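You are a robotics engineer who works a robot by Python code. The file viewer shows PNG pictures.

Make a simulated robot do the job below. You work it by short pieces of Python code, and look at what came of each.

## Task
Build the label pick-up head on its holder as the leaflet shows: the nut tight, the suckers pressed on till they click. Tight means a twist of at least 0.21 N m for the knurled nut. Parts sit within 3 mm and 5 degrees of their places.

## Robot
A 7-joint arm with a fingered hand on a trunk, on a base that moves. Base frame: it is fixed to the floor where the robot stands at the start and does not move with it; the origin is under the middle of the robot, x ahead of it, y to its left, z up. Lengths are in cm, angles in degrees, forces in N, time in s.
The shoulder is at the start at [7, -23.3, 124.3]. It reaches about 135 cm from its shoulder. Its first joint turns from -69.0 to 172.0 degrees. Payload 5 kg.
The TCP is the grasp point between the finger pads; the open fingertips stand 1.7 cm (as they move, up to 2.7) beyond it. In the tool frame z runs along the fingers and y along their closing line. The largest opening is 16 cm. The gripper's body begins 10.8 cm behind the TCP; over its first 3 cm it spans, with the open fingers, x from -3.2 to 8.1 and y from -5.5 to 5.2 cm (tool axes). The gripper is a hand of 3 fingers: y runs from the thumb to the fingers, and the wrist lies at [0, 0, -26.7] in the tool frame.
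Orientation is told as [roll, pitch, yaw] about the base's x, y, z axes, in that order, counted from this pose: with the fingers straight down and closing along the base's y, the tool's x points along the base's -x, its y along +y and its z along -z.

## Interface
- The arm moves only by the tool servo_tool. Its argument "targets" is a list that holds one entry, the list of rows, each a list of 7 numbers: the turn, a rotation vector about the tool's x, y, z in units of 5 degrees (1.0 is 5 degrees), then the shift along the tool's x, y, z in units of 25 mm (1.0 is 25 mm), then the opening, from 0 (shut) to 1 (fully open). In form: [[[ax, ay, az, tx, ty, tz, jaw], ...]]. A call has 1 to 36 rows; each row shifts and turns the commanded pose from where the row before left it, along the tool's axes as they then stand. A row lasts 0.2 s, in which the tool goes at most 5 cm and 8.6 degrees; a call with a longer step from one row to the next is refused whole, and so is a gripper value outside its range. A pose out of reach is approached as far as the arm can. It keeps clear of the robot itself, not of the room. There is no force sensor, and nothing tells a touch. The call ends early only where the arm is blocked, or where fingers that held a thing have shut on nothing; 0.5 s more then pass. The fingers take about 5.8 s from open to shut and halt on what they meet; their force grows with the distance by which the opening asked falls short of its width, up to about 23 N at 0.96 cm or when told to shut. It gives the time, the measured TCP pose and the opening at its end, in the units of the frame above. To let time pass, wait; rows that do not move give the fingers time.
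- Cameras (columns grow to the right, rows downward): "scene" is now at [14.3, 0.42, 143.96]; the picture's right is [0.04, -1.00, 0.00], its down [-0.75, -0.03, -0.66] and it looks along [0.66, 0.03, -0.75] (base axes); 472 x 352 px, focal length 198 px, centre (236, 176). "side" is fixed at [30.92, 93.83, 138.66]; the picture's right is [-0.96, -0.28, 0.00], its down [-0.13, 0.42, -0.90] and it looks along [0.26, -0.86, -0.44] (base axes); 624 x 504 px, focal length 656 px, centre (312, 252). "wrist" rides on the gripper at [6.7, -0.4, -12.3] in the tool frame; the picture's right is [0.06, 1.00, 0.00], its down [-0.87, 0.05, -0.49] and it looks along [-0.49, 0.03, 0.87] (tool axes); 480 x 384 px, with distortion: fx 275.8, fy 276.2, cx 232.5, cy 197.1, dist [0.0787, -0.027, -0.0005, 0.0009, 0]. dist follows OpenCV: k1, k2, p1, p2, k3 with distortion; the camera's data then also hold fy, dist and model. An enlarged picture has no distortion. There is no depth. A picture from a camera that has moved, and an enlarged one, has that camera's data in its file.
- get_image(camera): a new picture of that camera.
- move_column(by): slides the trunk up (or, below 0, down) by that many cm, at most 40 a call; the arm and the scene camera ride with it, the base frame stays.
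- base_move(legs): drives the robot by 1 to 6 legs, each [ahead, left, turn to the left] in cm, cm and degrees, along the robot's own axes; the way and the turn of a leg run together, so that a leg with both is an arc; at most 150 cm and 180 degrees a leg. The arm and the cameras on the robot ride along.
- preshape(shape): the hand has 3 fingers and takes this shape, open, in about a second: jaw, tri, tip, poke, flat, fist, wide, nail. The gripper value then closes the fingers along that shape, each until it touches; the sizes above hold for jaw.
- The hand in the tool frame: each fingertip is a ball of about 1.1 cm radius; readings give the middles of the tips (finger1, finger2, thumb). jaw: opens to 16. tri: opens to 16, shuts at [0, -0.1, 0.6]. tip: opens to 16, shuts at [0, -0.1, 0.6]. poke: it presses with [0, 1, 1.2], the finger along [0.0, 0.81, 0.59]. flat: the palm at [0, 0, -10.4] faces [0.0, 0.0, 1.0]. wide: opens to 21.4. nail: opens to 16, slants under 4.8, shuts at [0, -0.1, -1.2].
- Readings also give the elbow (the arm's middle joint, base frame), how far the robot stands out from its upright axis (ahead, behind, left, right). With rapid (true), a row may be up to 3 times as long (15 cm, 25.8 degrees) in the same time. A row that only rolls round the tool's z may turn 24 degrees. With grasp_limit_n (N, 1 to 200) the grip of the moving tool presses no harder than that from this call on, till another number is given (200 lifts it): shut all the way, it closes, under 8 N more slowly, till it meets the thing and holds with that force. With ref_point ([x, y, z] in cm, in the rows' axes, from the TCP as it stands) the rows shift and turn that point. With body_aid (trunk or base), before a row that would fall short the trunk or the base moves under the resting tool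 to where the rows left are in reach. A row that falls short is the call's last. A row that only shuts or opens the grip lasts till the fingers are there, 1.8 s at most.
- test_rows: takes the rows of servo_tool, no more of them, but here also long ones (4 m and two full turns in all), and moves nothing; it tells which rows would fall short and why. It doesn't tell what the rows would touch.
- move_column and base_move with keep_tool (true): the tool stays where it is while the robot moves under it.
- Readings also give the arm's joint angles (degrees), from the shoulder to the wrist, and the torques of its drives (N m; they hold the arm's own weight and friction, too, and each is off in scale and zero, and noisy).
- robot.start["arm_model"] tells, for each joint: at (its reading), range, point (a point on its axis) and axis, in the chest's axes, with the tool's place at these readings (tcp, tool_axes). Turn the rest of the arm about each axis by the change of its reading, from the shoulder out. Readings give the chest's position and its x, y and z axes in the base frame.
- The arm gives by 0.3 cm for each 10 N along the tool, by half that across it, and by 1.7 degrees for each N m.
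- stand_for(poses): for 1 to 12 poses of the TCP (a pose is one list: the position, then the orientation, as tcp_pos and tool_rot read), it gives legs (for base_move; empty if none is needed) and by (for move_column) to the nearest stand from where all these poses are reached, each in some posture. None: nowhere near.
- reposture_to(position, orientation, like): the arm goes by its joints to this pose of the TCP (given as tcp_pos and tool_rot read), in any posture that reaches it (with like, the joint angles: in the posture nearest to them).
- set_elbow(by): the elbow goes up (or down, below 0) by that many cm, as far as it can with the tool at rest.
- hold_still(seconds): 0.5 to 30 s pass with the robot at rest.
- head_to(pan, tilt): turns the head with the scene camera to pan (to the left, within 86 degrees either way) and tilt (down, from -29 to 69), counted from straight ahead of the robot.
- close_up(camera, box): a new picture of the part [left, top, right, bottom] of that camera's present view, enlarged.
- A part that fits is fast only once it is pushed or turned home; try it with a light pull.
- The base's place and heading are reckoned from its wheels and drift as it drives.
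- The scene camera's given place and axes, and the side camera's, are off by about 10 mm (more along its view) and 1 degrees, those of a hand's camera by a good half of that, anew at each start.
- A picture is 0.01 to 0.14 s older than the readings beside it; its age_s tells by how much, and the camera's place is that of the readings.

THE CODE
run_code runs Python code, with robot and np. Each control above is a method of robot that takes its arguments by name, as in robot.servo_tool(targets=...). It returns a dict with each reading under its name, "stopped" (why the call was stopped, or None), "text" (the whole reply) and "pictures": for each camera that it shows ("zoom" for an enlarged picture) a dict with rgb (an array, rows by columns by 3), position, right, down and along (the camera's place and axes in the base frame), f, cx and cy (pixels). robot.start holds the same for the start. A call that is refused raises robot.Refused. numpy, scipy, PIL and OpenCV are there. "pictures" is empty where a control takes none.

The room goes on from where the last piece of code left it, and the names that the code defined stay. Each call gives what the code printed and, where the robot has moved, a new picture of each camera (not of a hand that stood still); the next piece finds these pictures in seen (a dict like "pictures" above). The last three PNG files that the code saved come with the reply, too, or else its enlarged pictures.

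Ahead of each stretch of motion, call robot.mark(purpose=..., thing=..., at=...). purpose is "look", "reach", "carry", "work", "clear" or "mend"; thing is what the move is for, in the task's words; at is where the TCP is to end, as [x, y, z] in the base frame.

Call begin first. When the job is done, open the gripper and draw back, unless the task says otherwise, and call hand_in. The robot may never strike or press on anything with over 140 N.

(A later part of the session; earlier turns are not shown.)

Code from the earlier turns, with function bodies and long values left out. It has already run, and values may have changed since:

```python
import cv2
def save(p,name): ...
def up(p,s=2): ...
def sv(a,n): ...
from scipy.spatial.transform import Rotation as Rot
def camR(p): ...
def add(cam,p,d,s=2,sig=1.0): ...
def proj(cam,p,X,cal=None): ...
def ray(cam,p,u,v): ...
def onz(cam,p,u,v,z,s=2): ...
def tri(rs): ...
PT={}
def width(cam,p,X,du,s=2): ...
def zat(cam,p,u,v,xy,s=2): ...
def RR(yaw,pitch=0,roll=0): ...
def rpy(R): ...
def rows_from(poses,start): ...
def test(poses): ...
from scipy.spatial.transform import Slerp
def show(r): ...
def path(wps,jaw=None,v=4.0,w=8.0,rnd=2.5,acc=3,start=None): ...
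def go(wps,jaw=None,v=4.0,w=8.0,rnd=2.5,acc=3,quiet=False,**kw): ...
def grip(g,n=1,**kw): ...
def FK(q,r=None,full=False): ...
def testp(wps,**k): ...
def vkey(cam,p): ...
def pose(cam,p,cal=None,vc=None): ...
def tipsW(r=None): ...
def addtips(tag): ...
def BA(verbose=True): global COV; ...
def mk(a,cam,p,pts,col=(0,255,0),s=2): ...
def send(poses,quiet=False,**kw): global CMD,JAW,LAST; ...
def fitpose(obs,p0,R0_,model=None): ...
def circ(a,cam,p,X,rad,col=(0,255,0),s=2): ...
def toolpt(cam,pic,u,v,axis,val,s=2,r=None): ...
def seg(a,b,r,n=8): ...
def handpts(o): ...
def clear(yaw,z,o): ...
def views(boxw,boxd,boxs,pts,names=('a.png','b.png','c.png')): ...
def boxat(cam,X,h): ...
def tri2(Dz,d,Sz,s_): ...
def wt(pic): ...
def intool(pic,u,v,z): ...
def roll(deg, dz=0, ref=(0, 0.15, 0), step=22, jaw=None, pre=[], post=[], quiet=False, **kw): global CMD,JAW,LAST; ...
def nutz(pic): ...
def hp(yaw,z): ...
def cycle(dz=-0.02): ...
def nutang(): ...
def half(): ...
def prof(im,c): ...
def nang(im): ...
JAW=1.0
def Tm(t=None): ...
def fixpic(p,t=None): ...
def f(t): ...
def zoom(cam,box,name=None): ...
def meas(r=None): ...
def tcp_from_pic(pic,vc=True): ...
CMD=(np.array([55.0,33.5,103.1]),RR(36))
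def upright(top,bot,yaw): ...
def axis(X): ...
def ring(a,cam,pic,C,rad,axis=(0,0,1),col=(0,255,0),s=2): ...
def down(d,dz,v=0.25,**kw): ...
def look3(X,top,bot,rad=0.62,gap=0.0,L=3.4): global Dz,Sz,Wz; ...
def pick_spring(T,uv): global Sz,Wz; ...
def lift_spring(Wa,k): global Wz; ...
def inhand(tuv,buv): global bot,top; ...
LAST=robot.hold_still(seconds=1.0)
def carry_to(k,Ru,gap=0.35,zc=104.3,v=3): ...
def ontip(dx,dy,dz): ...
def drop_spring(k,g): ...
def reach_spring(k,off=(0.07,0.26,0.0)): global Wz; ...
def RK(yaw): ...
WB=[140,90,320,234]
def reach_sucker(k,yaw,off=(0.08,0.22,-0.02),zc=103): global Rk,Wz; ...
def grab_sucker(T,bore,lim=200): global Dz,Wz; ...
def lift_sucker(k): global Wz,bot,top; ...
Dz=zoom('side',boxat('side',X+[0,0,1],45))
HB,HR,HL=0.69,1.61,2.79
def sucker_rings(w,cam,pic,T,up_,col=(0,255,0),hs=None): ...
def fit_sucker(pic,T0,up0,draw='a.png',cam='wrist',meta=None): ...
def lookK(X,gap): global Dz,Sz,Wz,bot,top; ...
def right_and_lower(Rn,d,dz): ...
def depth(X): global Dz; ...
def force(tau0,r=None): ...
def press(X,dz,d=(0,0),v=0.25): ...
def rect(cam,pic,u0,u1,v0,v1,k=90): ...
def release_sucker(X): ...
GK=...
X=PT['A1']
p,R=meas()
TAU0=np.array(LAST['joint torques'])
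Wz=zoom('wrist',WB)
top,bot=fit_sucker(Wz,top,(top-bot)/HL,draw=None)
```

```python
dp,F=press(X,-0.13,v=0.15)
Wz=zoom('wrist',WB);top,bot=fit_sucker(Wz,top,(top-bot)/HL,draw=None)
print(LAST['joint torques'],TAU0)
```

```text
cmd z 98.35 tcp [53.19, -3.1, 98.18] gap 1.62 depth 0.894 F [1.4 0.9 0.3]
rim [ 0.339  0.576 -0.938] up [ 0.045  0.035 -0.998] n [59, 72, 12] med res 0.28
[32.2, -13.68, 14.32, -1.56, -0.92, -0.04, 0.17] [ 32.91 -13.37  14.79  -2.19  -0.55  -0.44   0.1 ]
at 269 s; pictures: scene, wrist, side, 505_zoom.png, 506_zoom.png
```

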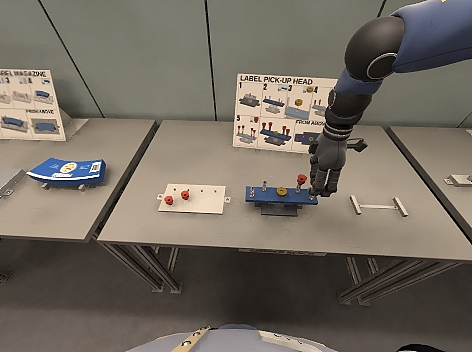

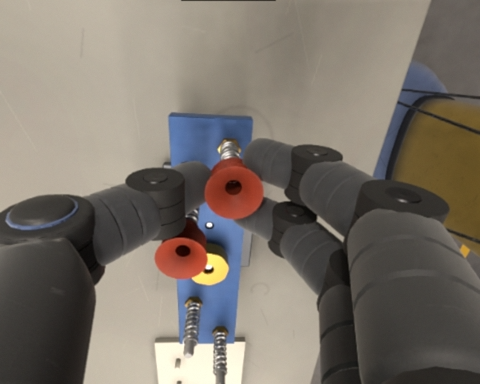

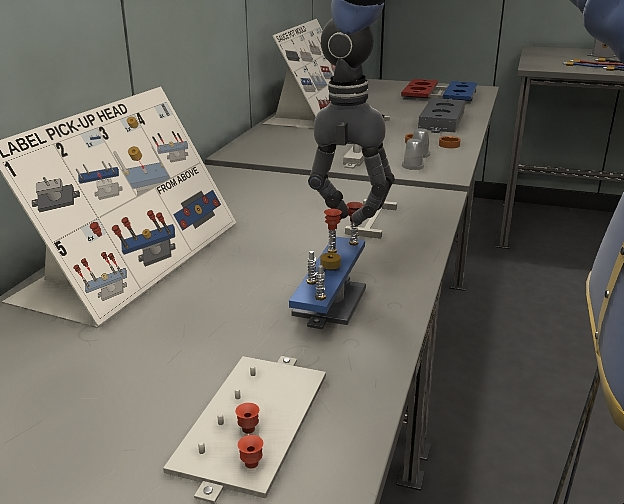

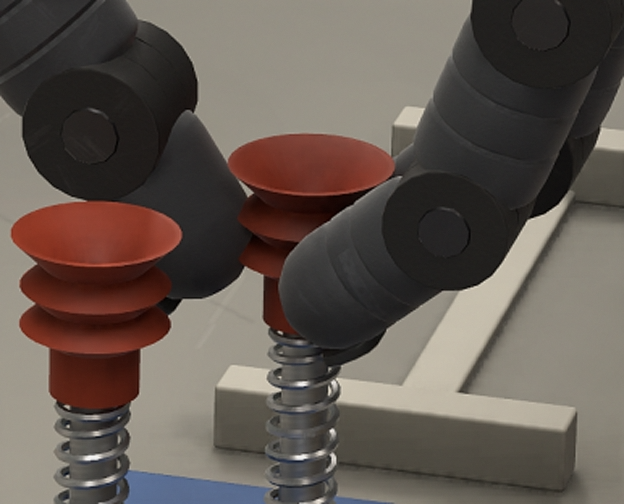

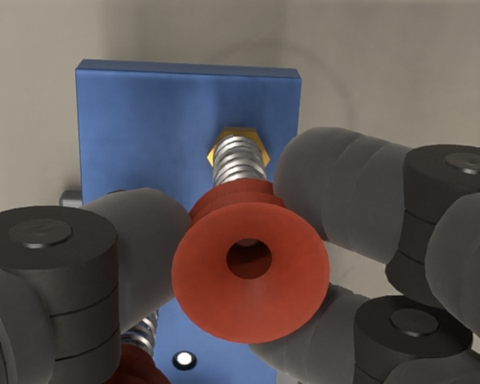

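```python
rs=[robot.close_up(camera='side',box=[300,200,400,280]) for i in range(3)]
print([k for k in rs[0].keys()])
for r in rs: print(r.get('joint torques'), r.get('time'))
r=robot.get_image(camera='side');print(r.keys(), r['text'][:600])
```

```text
['stopped', 'text', '6.24 times; it has an f, cx and cy of its own', 'pictures']
None None
None None
None None
dict_keys(['stopped', 'text', 'taken', 'pictures']) taken
at 269 s; pictures: 508_zoom.png, 509_zoom.png, 510_zoom.png
```

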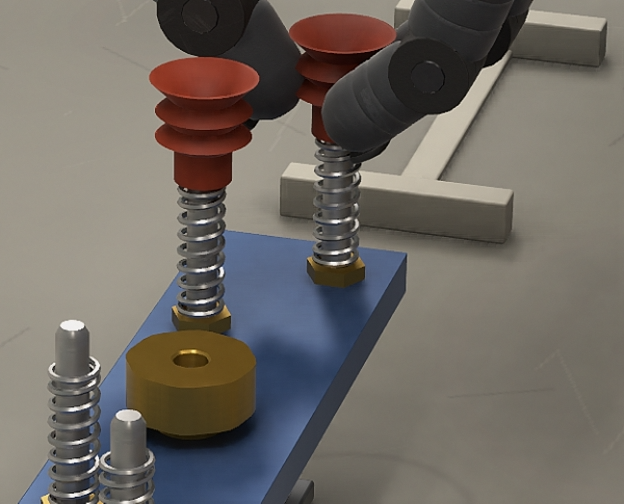

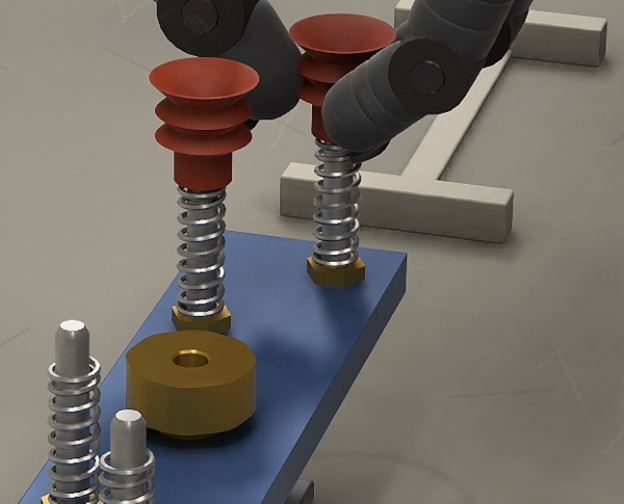

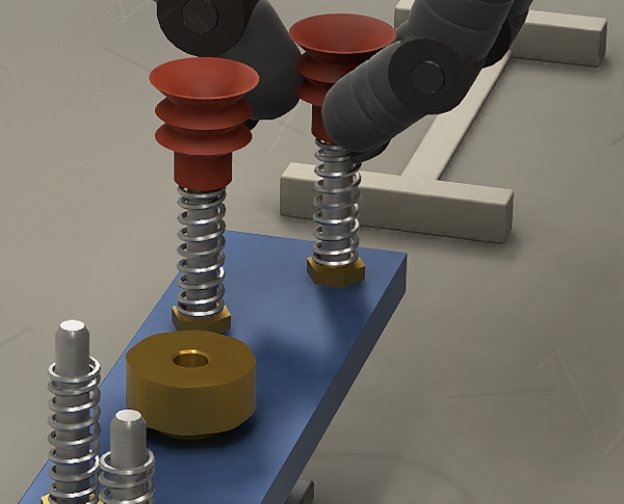

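```python
def shift(a,b,box):
    l,t,r_,bt=box
    g=lambda p:cv2.GaussianBlur(cv2.cvtColor(np.asarray(p['rgb'] if isinstance(p,dict) else p).astype(np.uint8),cv2.COLOR_RGB2GRAY).astype(np.float32),(0,0),1)[t:bt,l:r_]
    M=np.eye(2,3,dtype=np.float32)
    cc,M=cv2.findTransformECC(g(a),g(b),M,cv2.MOTION_TRANSLATION,(3,200,1e-7),None,1)
    return M[:,2].round(2)
import os,glob
print(sorted(glob.glob('*zoom.png'))[-8:])
D35=Dz;W35=Wz
dp,F=press(X,-0.08,v=0.15)
Wz=zoom('wrist',WB);top,bot=fit_sucker(Wz,top,(top-bot)/HL,draw=None)
print(LAST['joint torques'],TAU0)
print('hand shift px',shift(D35,Dz,(450,0,620,120)),'sucker in wrist',shift(W35,Wz,(170,200,330,345)))
```

```text
[]
cmd z 98.43 tcp [53.19, -3.09, 98.2] gap 1.59 depth 0.895 F [ 1.5  0.7 -2.1]
rim [ 0.336  0.578 -0.918] up [ 0.044  0.035 -0.998] n [59, 72, 12] med res 0.38
[33.21, -13.45, 15.27, -1.78, -0.9, 0.01, 0.19] [ 32.91 -13.37  14.79  -2.19  -0.55  -0.44   0.1 ]
hand shift px [-0.23 -1.14] sucker in wrist [ 0.03 -0.37]
at 270 s; pictures: scene, wrist, side, 514_zoom.png, 515_zoom.png
```

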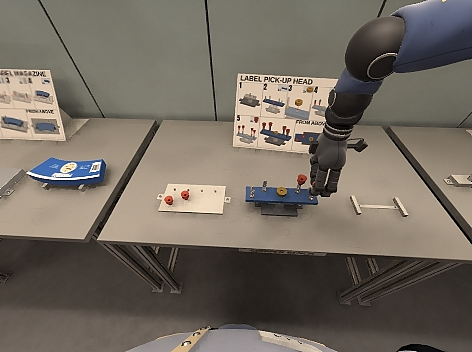

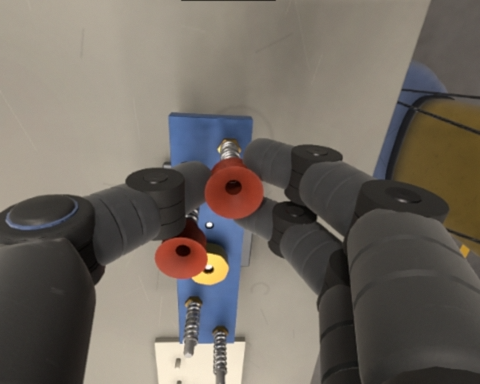

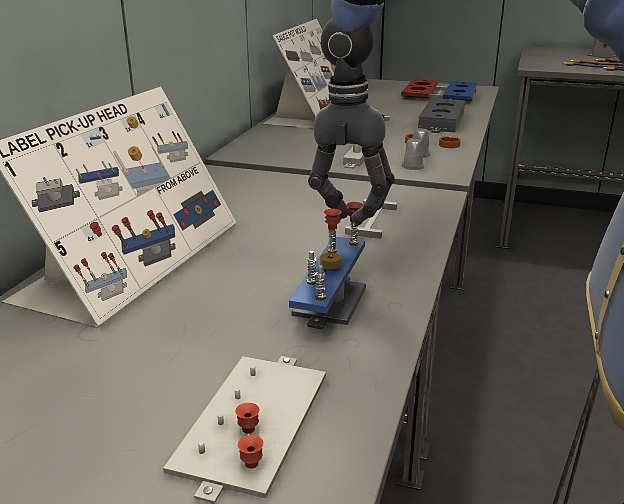

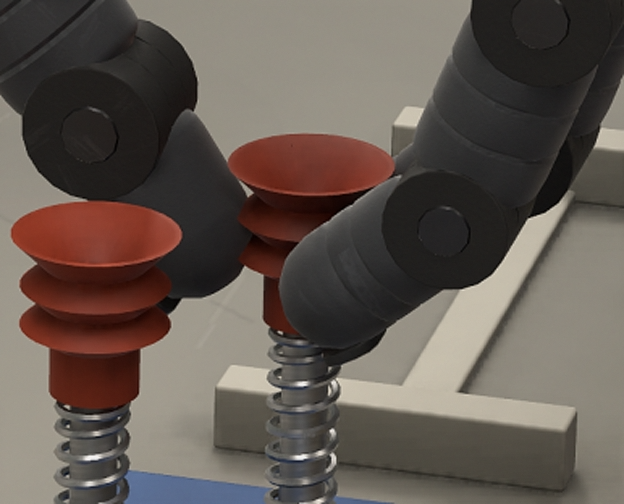

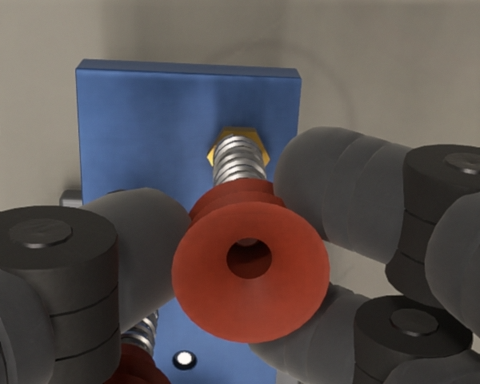

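```python
D43=Dz;W43=Wz
dp,F=press(X,-0.08,v=0.15)
Wz=zoom('wrist',WB);top,bot=fit_sucker(Wz,top,(top-bot)/HL,draw=None)
print(LAST['joint torques'],TAU0)
print('hand shift px',shift(D43,Dz,(450,0,620,120)),'sucker in wrist',shift(W43,Wz,(170,200,330,345)))
```

```text
cmd z 98.51 tcp [53.21, -3.1, 98.21] gap 1.56 depth 0.894 F [-0.6  1.4 -5.3]
rim [ 0.341  0.596 -0.907] up [ 0.044  0.035 -0.998] n [59, 72, 12] med res 0.33
[35.38, -13.3, 16.37, -2.93, -1.1, -0.59, 0.17] [ 32.91 -13.37  14.79  -2.19  -0.55  -0.44   0.1 ]
hand shift px [-1.11 -0.76] sucker in wrist [ 0.96 -0.42]
at 270 s; pictures: scene, wrist, side, 519_zoom.png, 520_zoom.png
```

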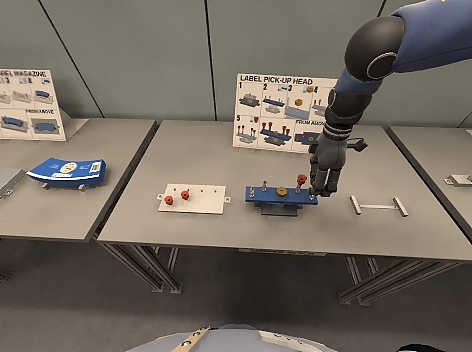

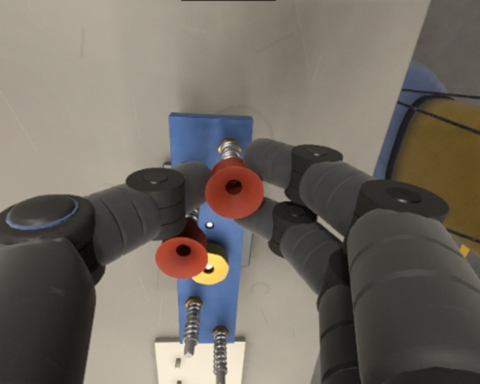

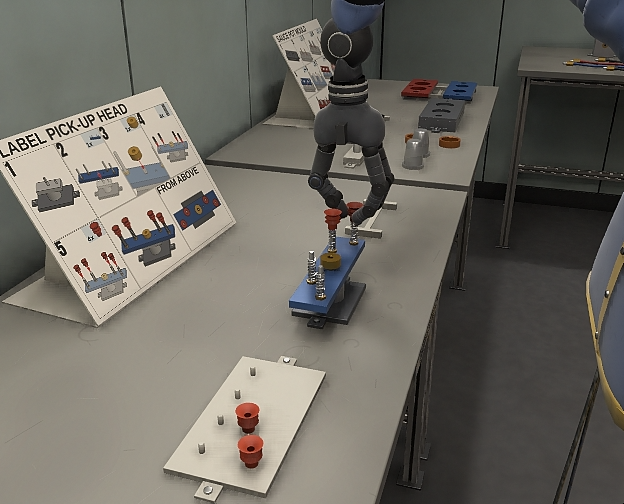

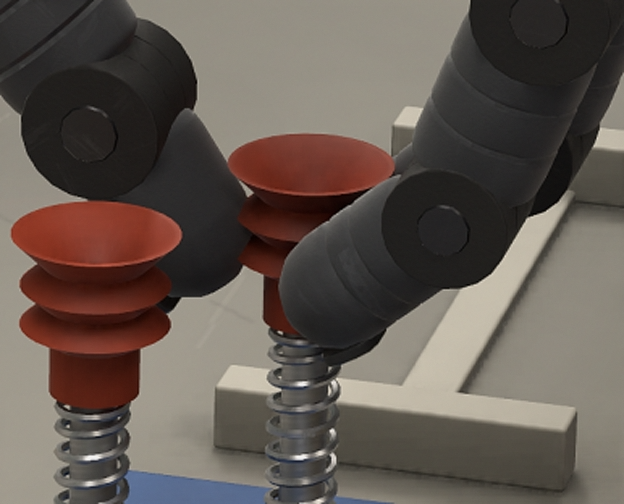

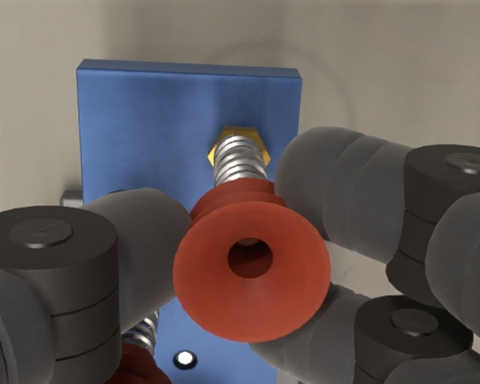

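```python
def release_sucker(X,dz=0.3):
    robot.mark(purpose='clear',thing='sucker',at=list(CMD[0]+[0,0,5]))
    p,R=CMD
    send([(p+[0,0,-dz*0.6],R,0.0),(p+[0,0,-dz],R,0.0),(p+[0,0,-dz],R,0.21)])
    print('depth after',depth(X))
release_sucker(X)
print(JAW)
```

```text
t 271.9 tcp [53.14, -3.13, 98.2] [2.4, 1.3, 88.1] gap 3.35 stopped None
 tips [[1.49, 2.74, 0.6], [-1.51, 2.75, 0.76], [0.02, -2.78, 0.57]]
 q [128.6, 43.3, -123.7, 136.3, -68.3, 17.0, -0.6] tau [33.4, -13.52, 15.21, -1.2, -0.43, -0.01, 0.08] chest [0.52, 18.54, 124.23]
 cmd [52.974 -2.922 98.208] [ 2.2  1.3 88. ]
depth after 0.8931859395595828
0.21
at 272 s; pictures: scene, wrist, side, 524_zoom.png
```

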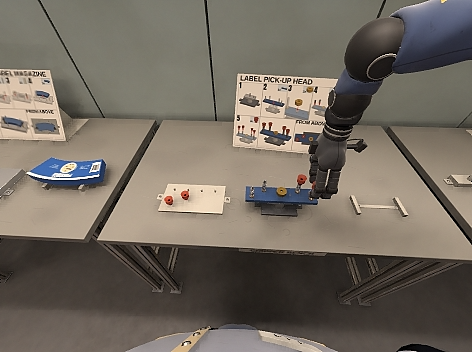

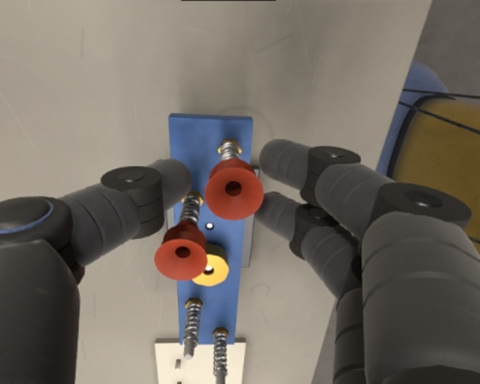

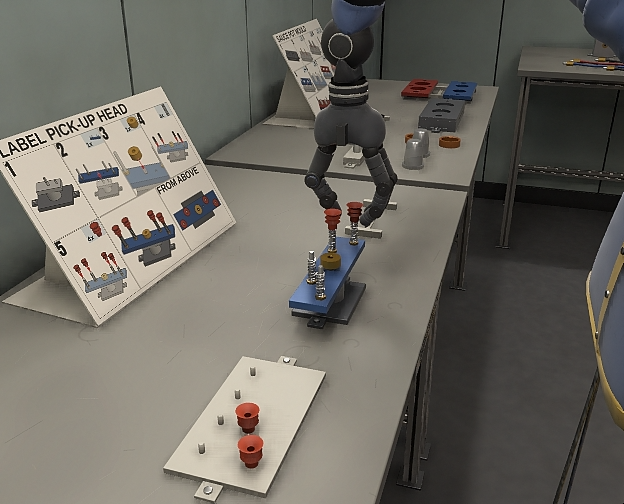

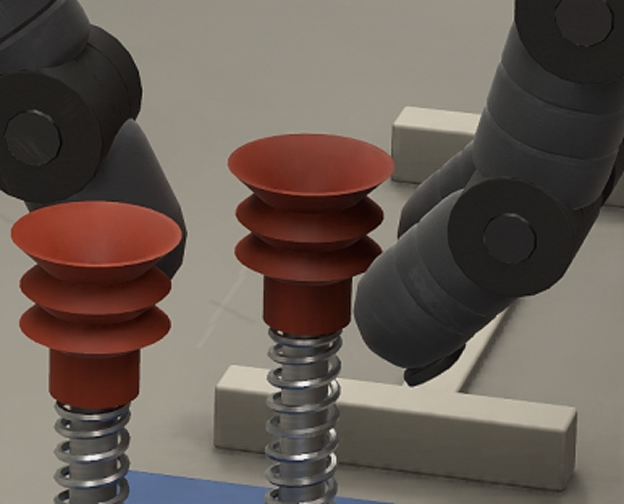

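```python
def reach_sucker(k,yaw,off=(0.05,0.24,-0.02),zc=103.5):
    global Wz,Rk,CMD
    Rk=RK(yaw);X=PT[k];g=X-[0,0,1.2]-Rk@GK-np.array(off);p0,R=CMD
    sl=Slerp([0,1],Rot.from_matrix([R,Rk]))
    sh=R@np.array([0.15,0.4,0]);sh[2]=0
    pre=[(p0+sh*0.6+[0,0,0.15],R,JAW),(p0+sh+[0,0,0.7],R,JAW)]
    p=pre[-1][0];CMD=(p,R)
    robot.mark(purpose='reach',thing='sucker',at=list(g))
    a=path([(np.r_[p[:2],zc],sl(0.03).as_matrix()),([p[0]*0.4+g[0]*0.6,max(23,(p[1]+g[1])/2),zc-0.5],sl(0.55).as_matrix()),(g+[0,0,8],sl(0.95).as_matrix()),(g+[0,0,3.9],Rk)],jaw=JAW,v=3.5,rnd=2.0)
    CMD=(p0,R)
    r=send(pre+a+[(g+[0,0,h],Rk,JAW) for h in (3.55,3.4)])
    Wz=zoom('wrist',WB);w=up(Wz);up_=Rk.T@[0,0,1.];T=GK+up_*(1.2-3.4)
    sucker_rings(w,'wrist',wt(Wz),T,up_);sv(w,'a.png');print('expected rim px',2*proj('wrist',wt(Wz),T),'bore',2*proj('wrist',wt(Wz),T-up_*0.73))
    return T
print(GK,rpy(RK(90)))
T=reach_sucker('K1',92)
```

```text
[0.1  0.45 0.5 ] [ 2.  0. 90.]
t 277.9 tcp [53.35, 43.66, 92.36] [2.0, 0.2, 92.2] gap 3.3 stopped None
 tips [[1.49, 2.74, 0.6], [-1.51, 2.75, 0.76], [0.02, -2.78, 0.57]]
 q [116.4, -6.0, -111.0, 109.0, -58.7, 19.2, 22.9] tau [41.2, 7.35, 17.06, -2.49, -0.3, -0.08, 0.11] chest [0.55, 18.89, 124.23]
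 cmd [53.304 43.904 92.371] [ 2.  0. 92.]
expected rim px [481.744 413.422] bore [480.264 388.437]
at 278 s; pictures: scene, wrist, side, a.png
```

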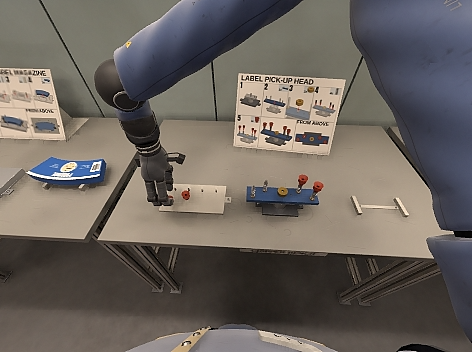

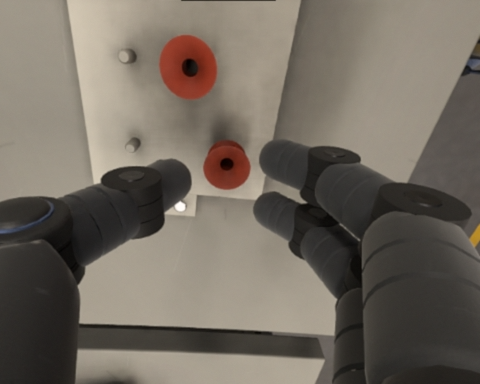

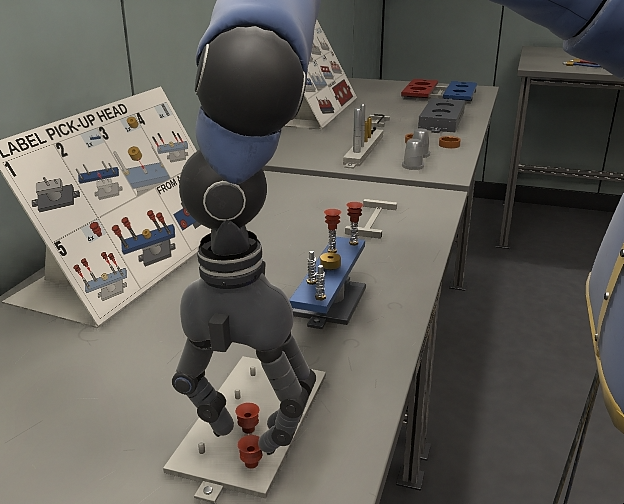

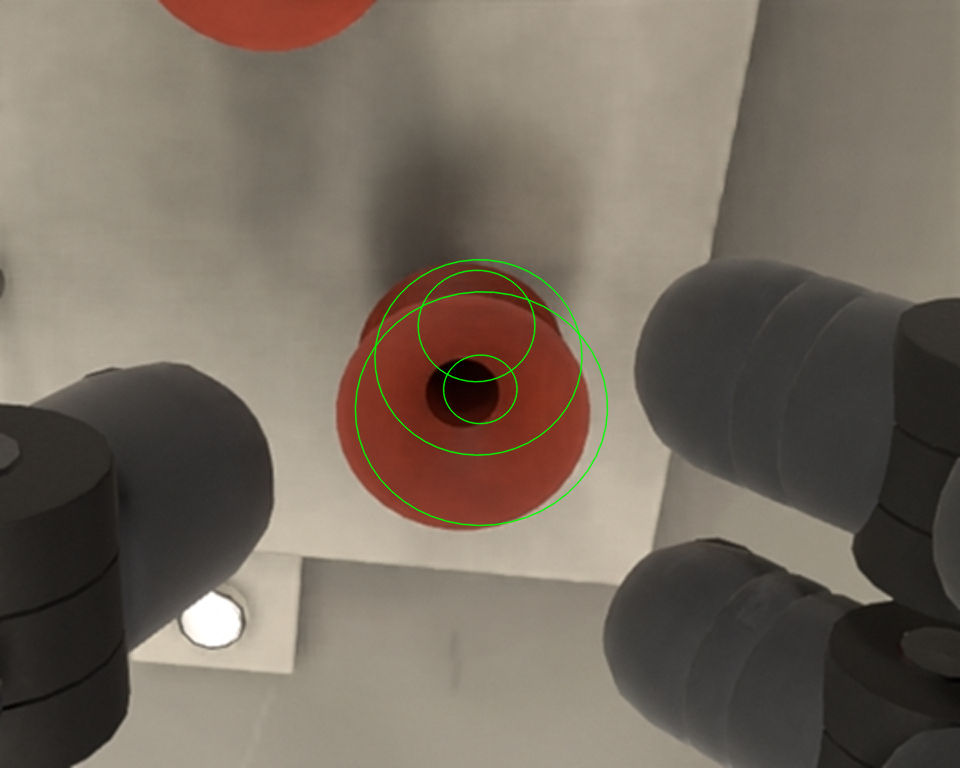

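```python
grab_sucker(T,(462.5,392.5))
```

```text
corr [0.168 0.059 0.   ]
t 280.7 tcp [53.68, 43.7, 88.85] [2.0, 0.2, 92.2] gap 1.49 stopped None
 tips [[1.5, 1.93, 0.64], [-1.49, 1.48, 0.49], [0.07, -1.55, 0.35]]
 q [113.9, -6.7, -112.8, 108.2, -58.1, 16.6, 22.3] tau [41.07, 5.79, 16.95, -1.97, -0.29, -0.08, 0.12] chest [0.56, 18.89, 124.23]
 cmd [53.473 43.964 88.971] [ 2.  0. 92.]
at 281 s; pictures: scene, wrist, side, a.png
```

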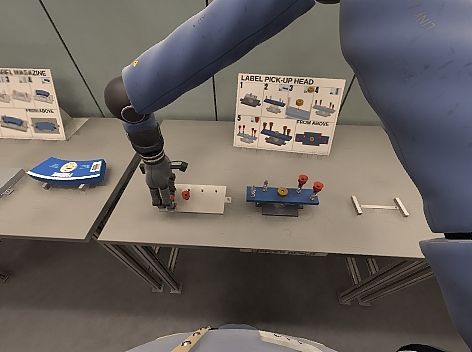

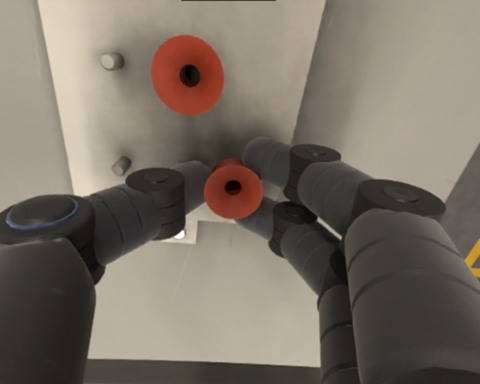

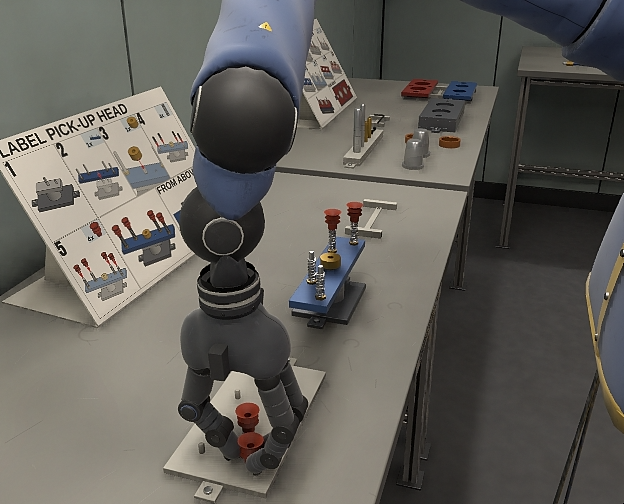

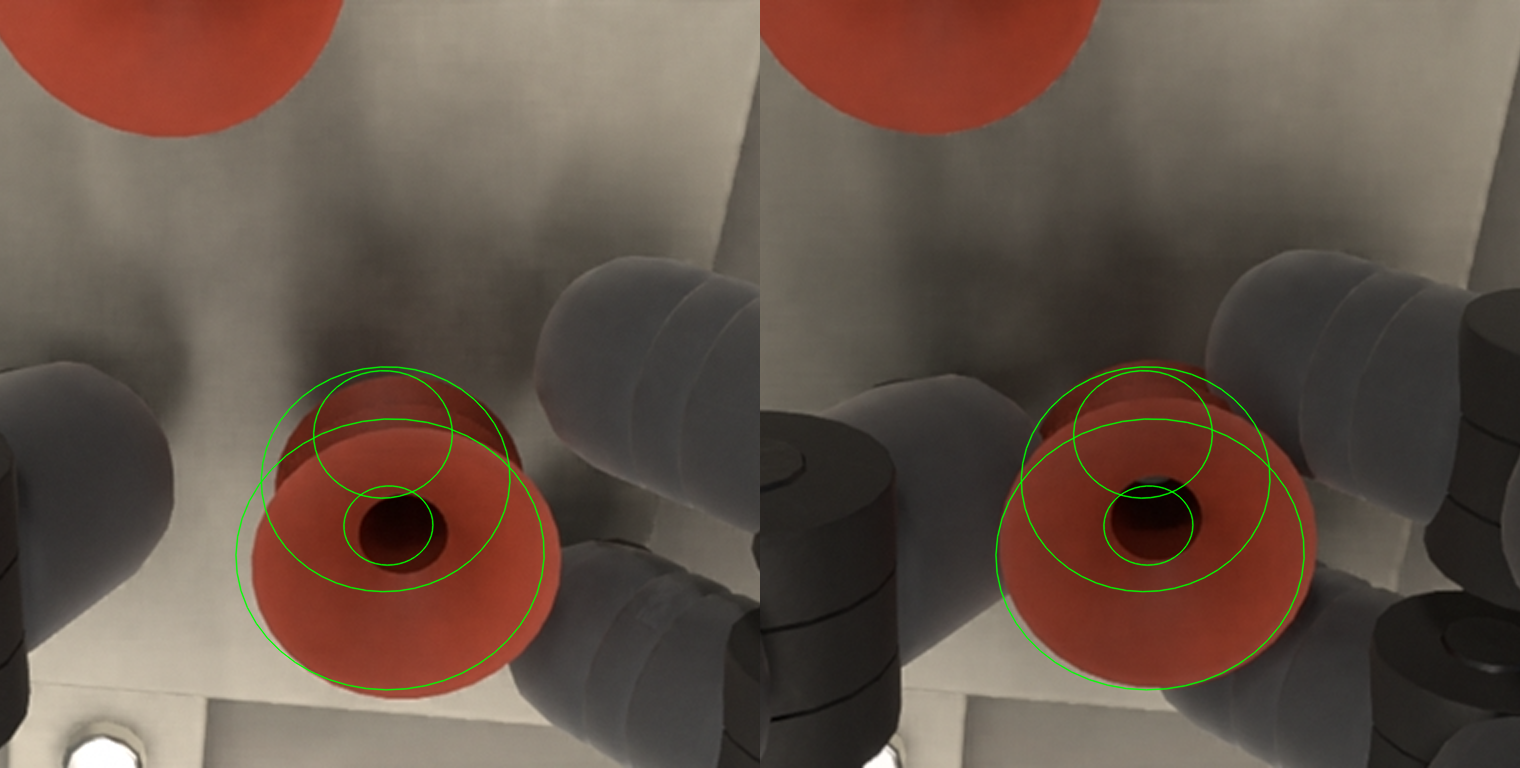

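```python
lift_sucker('C1')
```

```text
t 282.3 tcp [53.31, 43.62, 91.46] [2.0, 0.2, 92.2] gap 1.37 stopped None
 tips [[1.49, 2.01, 0.62], [-1.51, 1.15, 0.4], [-0.05, -1.56, 0.3]]
 q [115.8, -6.2, -111.4, 108.7, -58.5, 18.6, 22.7] tau [41.93, 7.58, 17.29, -2.65, -0.33, -0.01, 0.03] chest [0.53, 18.9, 124.22]
 cmd [53.473 43.964 91.571] [ 2.  0. 92.]
rim [ 0.394  0.693 -0.942] up [ 0.119  0.04  -0.992] n [60, 67, 11] med res 0.29
[ 2.282  6.836 89.136]
at 282 s; pictures: scene, wrist, side, a.png
```

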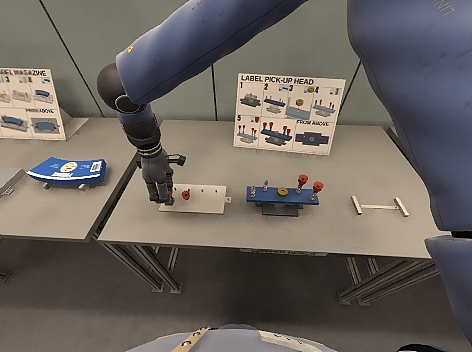

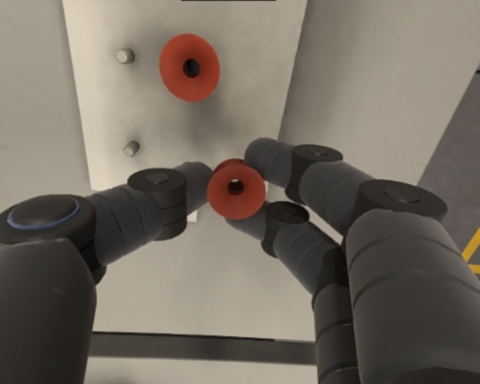

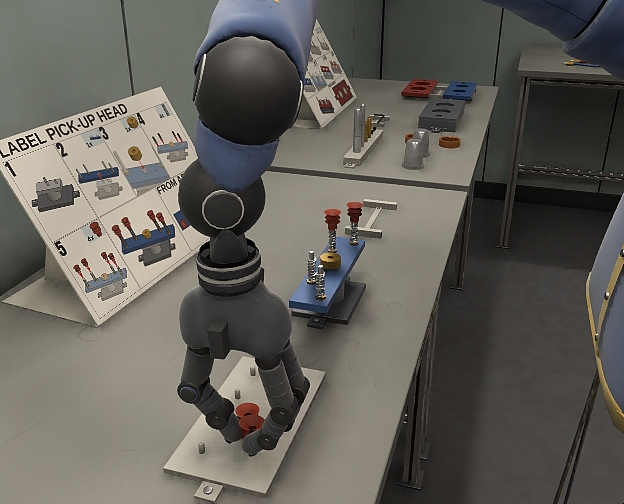

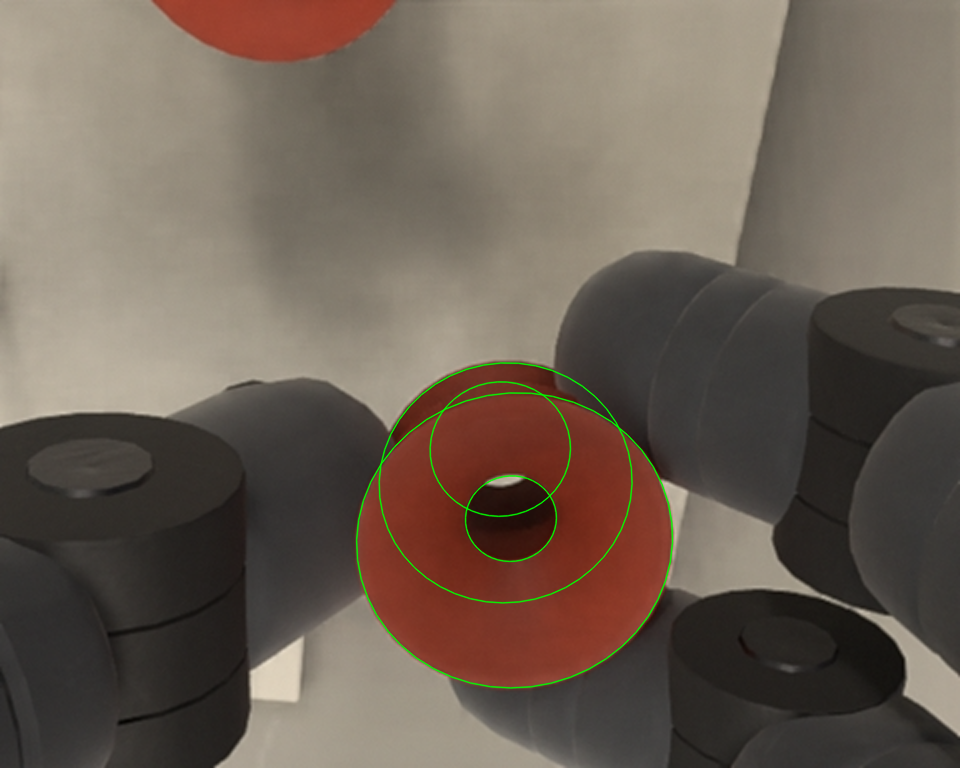

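```python
OFF=np.array([0.12,0.28,-0.03])
u_=np.array([0.10,0.038,-0.994]);u_/=np.linalg.norm(u_);top=np.array([0.38,0.67,-0.93]);bot=top-u_*HL
X=PT['C1']
r=carry_to('C1',upright(top,bot,117),gap=0.7,zc=103.3)
lookK(X,0.7)
print(top,bot,(top-bot)/HL, rpy(upright(top,bot,117)))
p,R=meas();print(p+R@bot-X)
```

```text
t 287.4 tcp [55.81, 12.09, 99.8] [2.2, 5.7, 117.2] gap 1.32 stopped None
 tips [[1.46, 2.2, 0.67], [-1.47, 1.22, 0.58], [-0.09, -1.51, 0.38]]
 q [129.0, 21.2, -120.2, 129.8, -63.0, 19.8, -14.6] tau [37.89, -4.35, 14.01, -3.13, -0.79, -0.07, 0.15] chest [0.57, 18.64, 124.21]
 cmd [55.793 12.353 99.843] [  2.189   5.741 117.11 ]
rim [ 0.522  0.675 -0.935] up [ 0.075  0.042 -0.996] n [58, 72, 12] med res 0.26
px/cm wrist at base 145.80782900496828 side 133.57666754285617 scene 136.916793698115
[ 0.522  0.675 -0.935] [0.314 0.559 1.844] [ 0.075  0.042 -0.996] [  2.386   4.279 117.089]
[-0.1   -0.317  0.707]
at 287 s; pictures: scene, wrist, side, a.png
```

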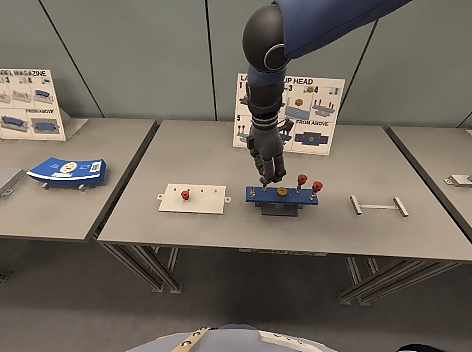

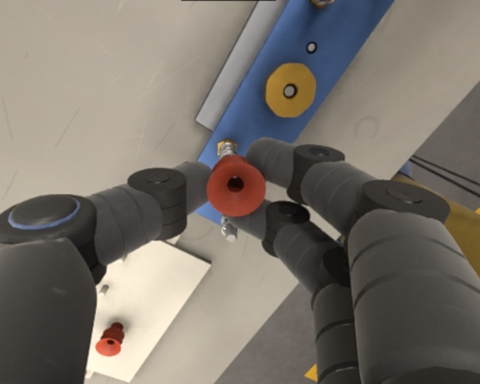

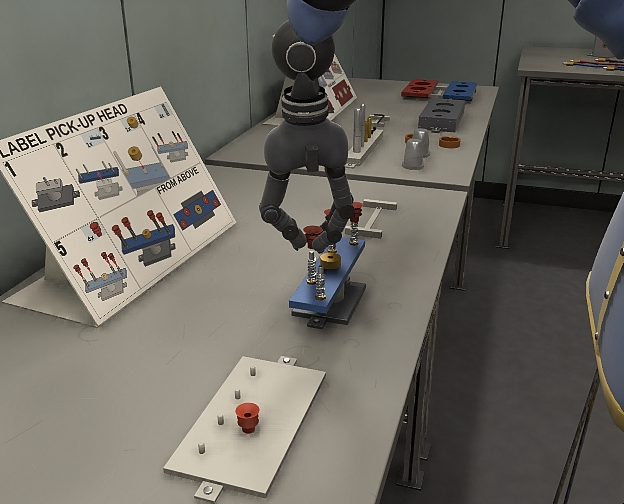

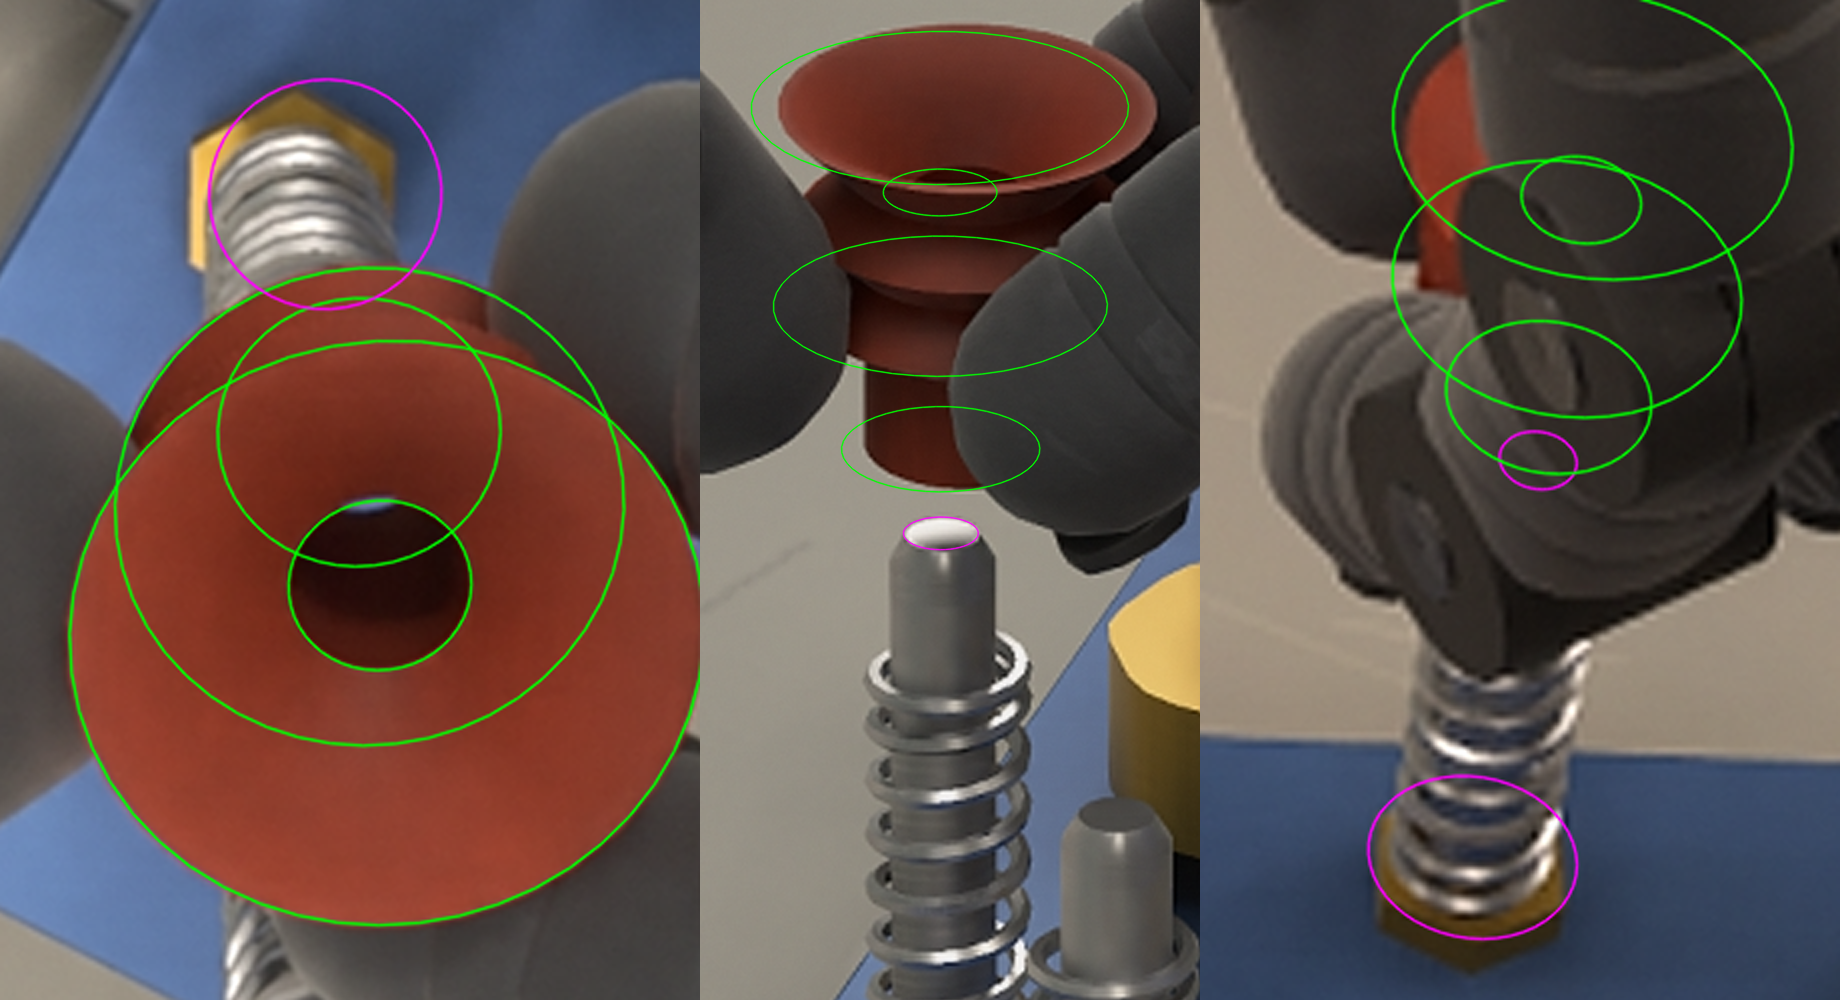

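```python
right_and_lower(RR(117,3.2,2.7),(0.09,0.13),-0.5)
lookK(X,0.2)
print(top,bot,(top-bot)/HL, rpy(upright(top,bot,117)))
p,R=meas();print(p+R@bot-X)
```

```text
t 289.1 tcp [56.08, 12.16, 99.24] [2.6, 3.1, 117.2] gap 1.37 stopped None
 tips [[1.46, 2.2, 0.67], [-1.47, 1.22, 0.58], [-0.09, -1.51, 0.38]]
 q [128.0, 22.8, -120.2, 129.3, -61.9, 20.0, -16.1] tau [38.06, -5.33, 14.66, -2.43, -0.52, -0.12, 0.15] chest [0.57, 18.63, 124.21]
 cmd [55.935 12.418 99.358] [  2.7   3.2 117. ]
rim [ 0.497  0.658 -0.959] up [ 0.055  0.034 -0.998] n [57, 72, 12] med res 0.37
px/cm wrist at base 150.11406703205725 side 133.57666754285617 scene 136.91555992972818
[ 0.497  0.658 -0.959] [0.344 0.563 1.825] [ 0.055  0.034 -0.998] [  1.952   3.145 117.054]
[ 0.133 -0.209  0.153]
at 289 s; pictures: scene, wrist, side, a.png
```

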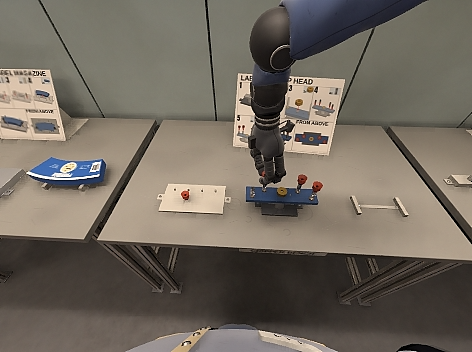

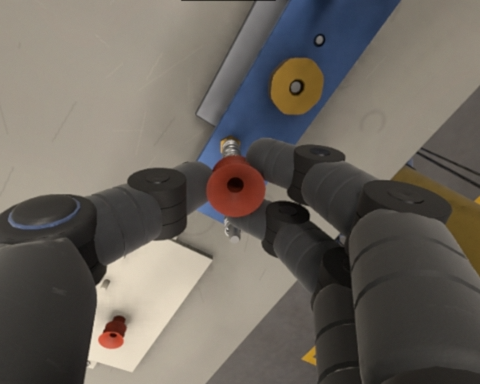

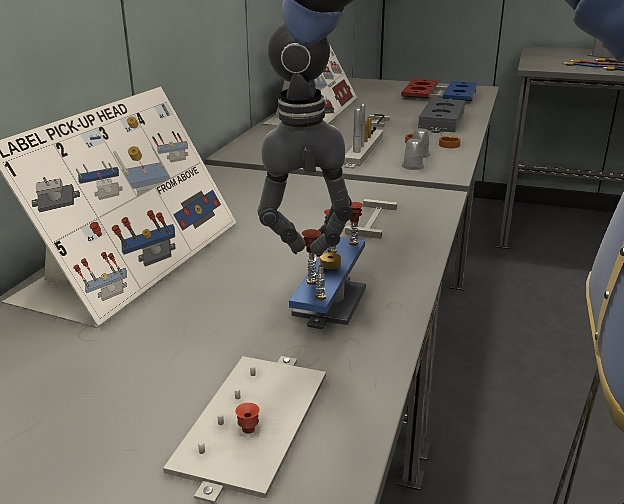

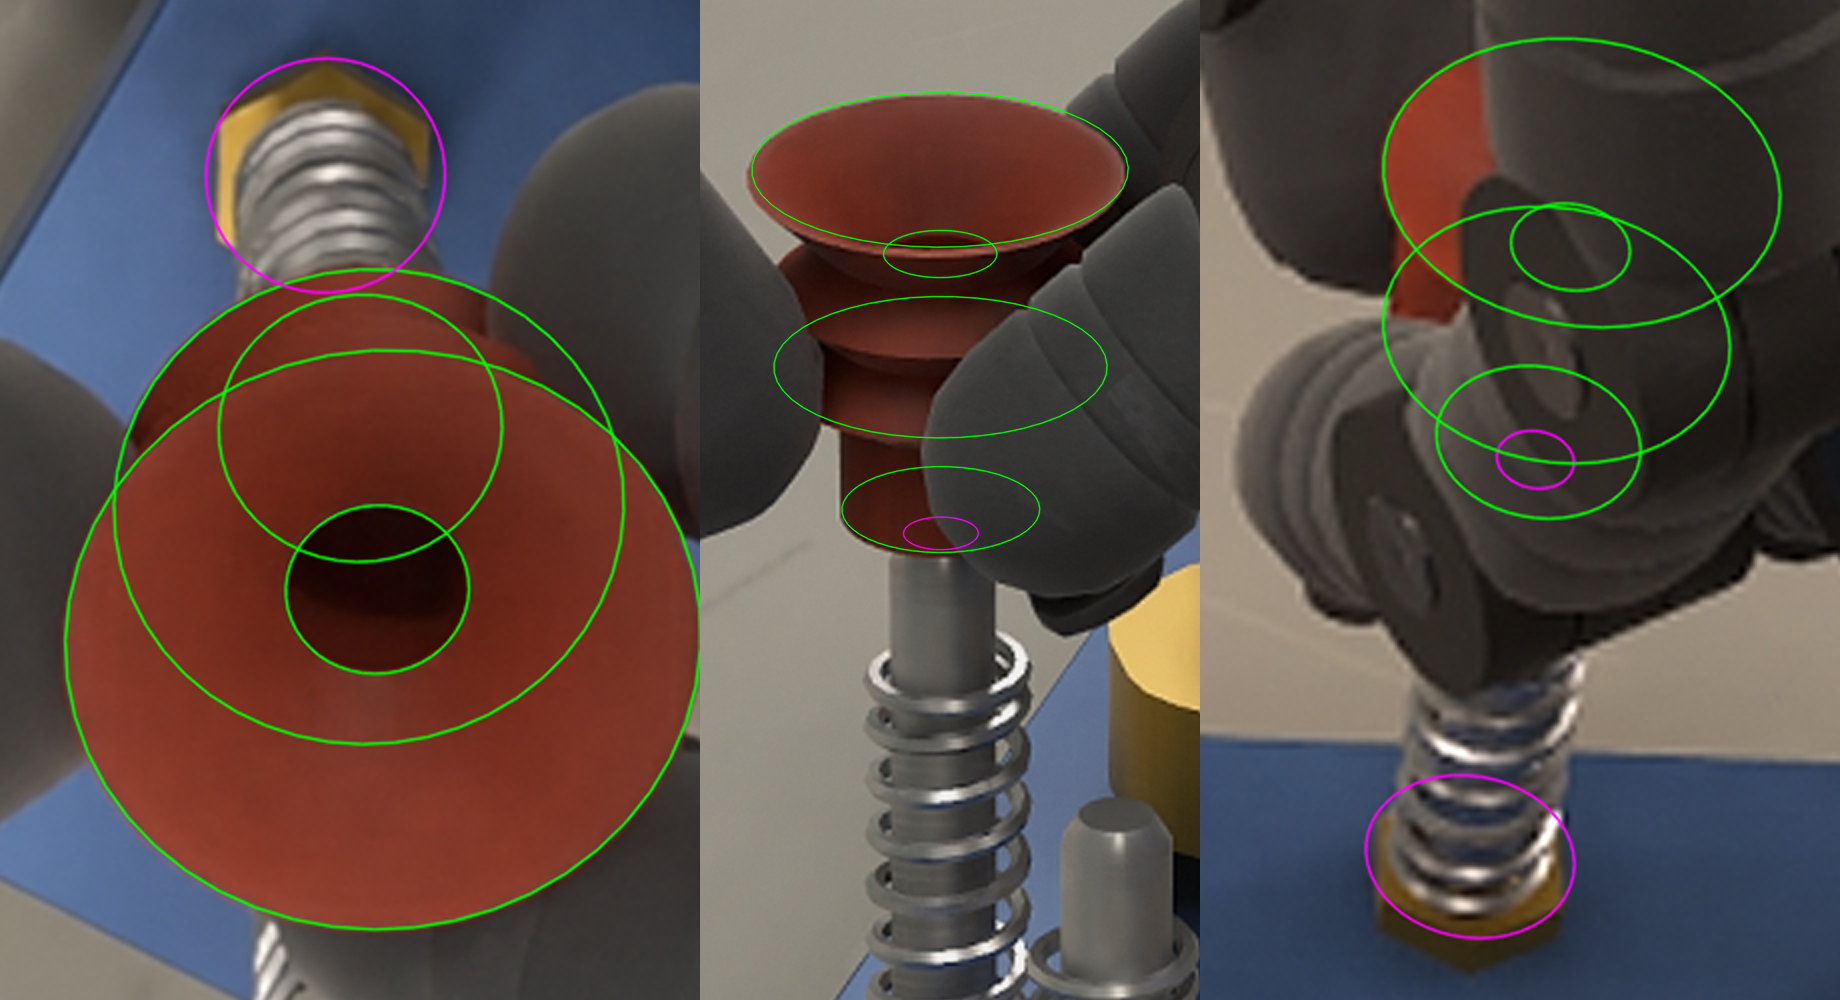

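```python
t0=np.array(LAST['joint torques'])
robot.mark(purpose='work',thing='sucker',at=list(CMD[0]+[0,0,-1.2]))
TAU0=t0
dp,F=press(X,0.7,v=0.25)
TAU0=(t0+np.array(LAST['joint torques']))/2
if dp>0.4:
    dp,F=press(X,0.7,v=0.2)
lookK(X,-0.894)
print(LAST['text'][:900])
```

```text
cmd z 98.66 tcp [55.87, 12.08, 98.73] gap 1.37 depth 0.373 F [-0.1 -0.2  0.9]
rim [ 0.492  0.656 -0.951] up [ 0.055  0.035 -0.998] n [57, 72, 12] med res 0.44
px/cm wrist at base 157.81884247156654 side 133.57666754285617 scene 136.93087767257688
t: 290.2
tcp_pos: [55.87, 12.08, 98.73]
tool_rot: [2.6, 3.2, 117.2]
finger_gap: 1.37
shape: tip
fingertips: [[1.46, 2.2, 0.67], [-1.47, 1.22, 0.58], [-0.09, -1.51, 0.38]]
joint angles: [127.5, 22.7, -120.3, 129.4, -61.8, 19.5, -15.9]
joint torques: [37.16, -4.08, 14.65, -2.77, -0.39, -0.08, 0.09]
elbow: [50.55, -22.92, 155.05]
joints allow a turn about the tool's z of: [190.0, -160.0]
trunk travel left (down, up): [-63.2, 30.8]
robot x, y, heading: [-0.1, 19.0, 0.3]
stands out: [63.1, 28.0, 28.0, 51.5]
chest position: [0.57, 18.63, 124.21]
chest axes: [[1.0, 0.0024, -0.0041], [-0.0024, 1.0, 0.0028], [0.0041, -0.0028, 1.0]]
head pan, tilt: [2.3, 48.4]
at 290 s; pictures: scene, wrist, side, a.png
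```

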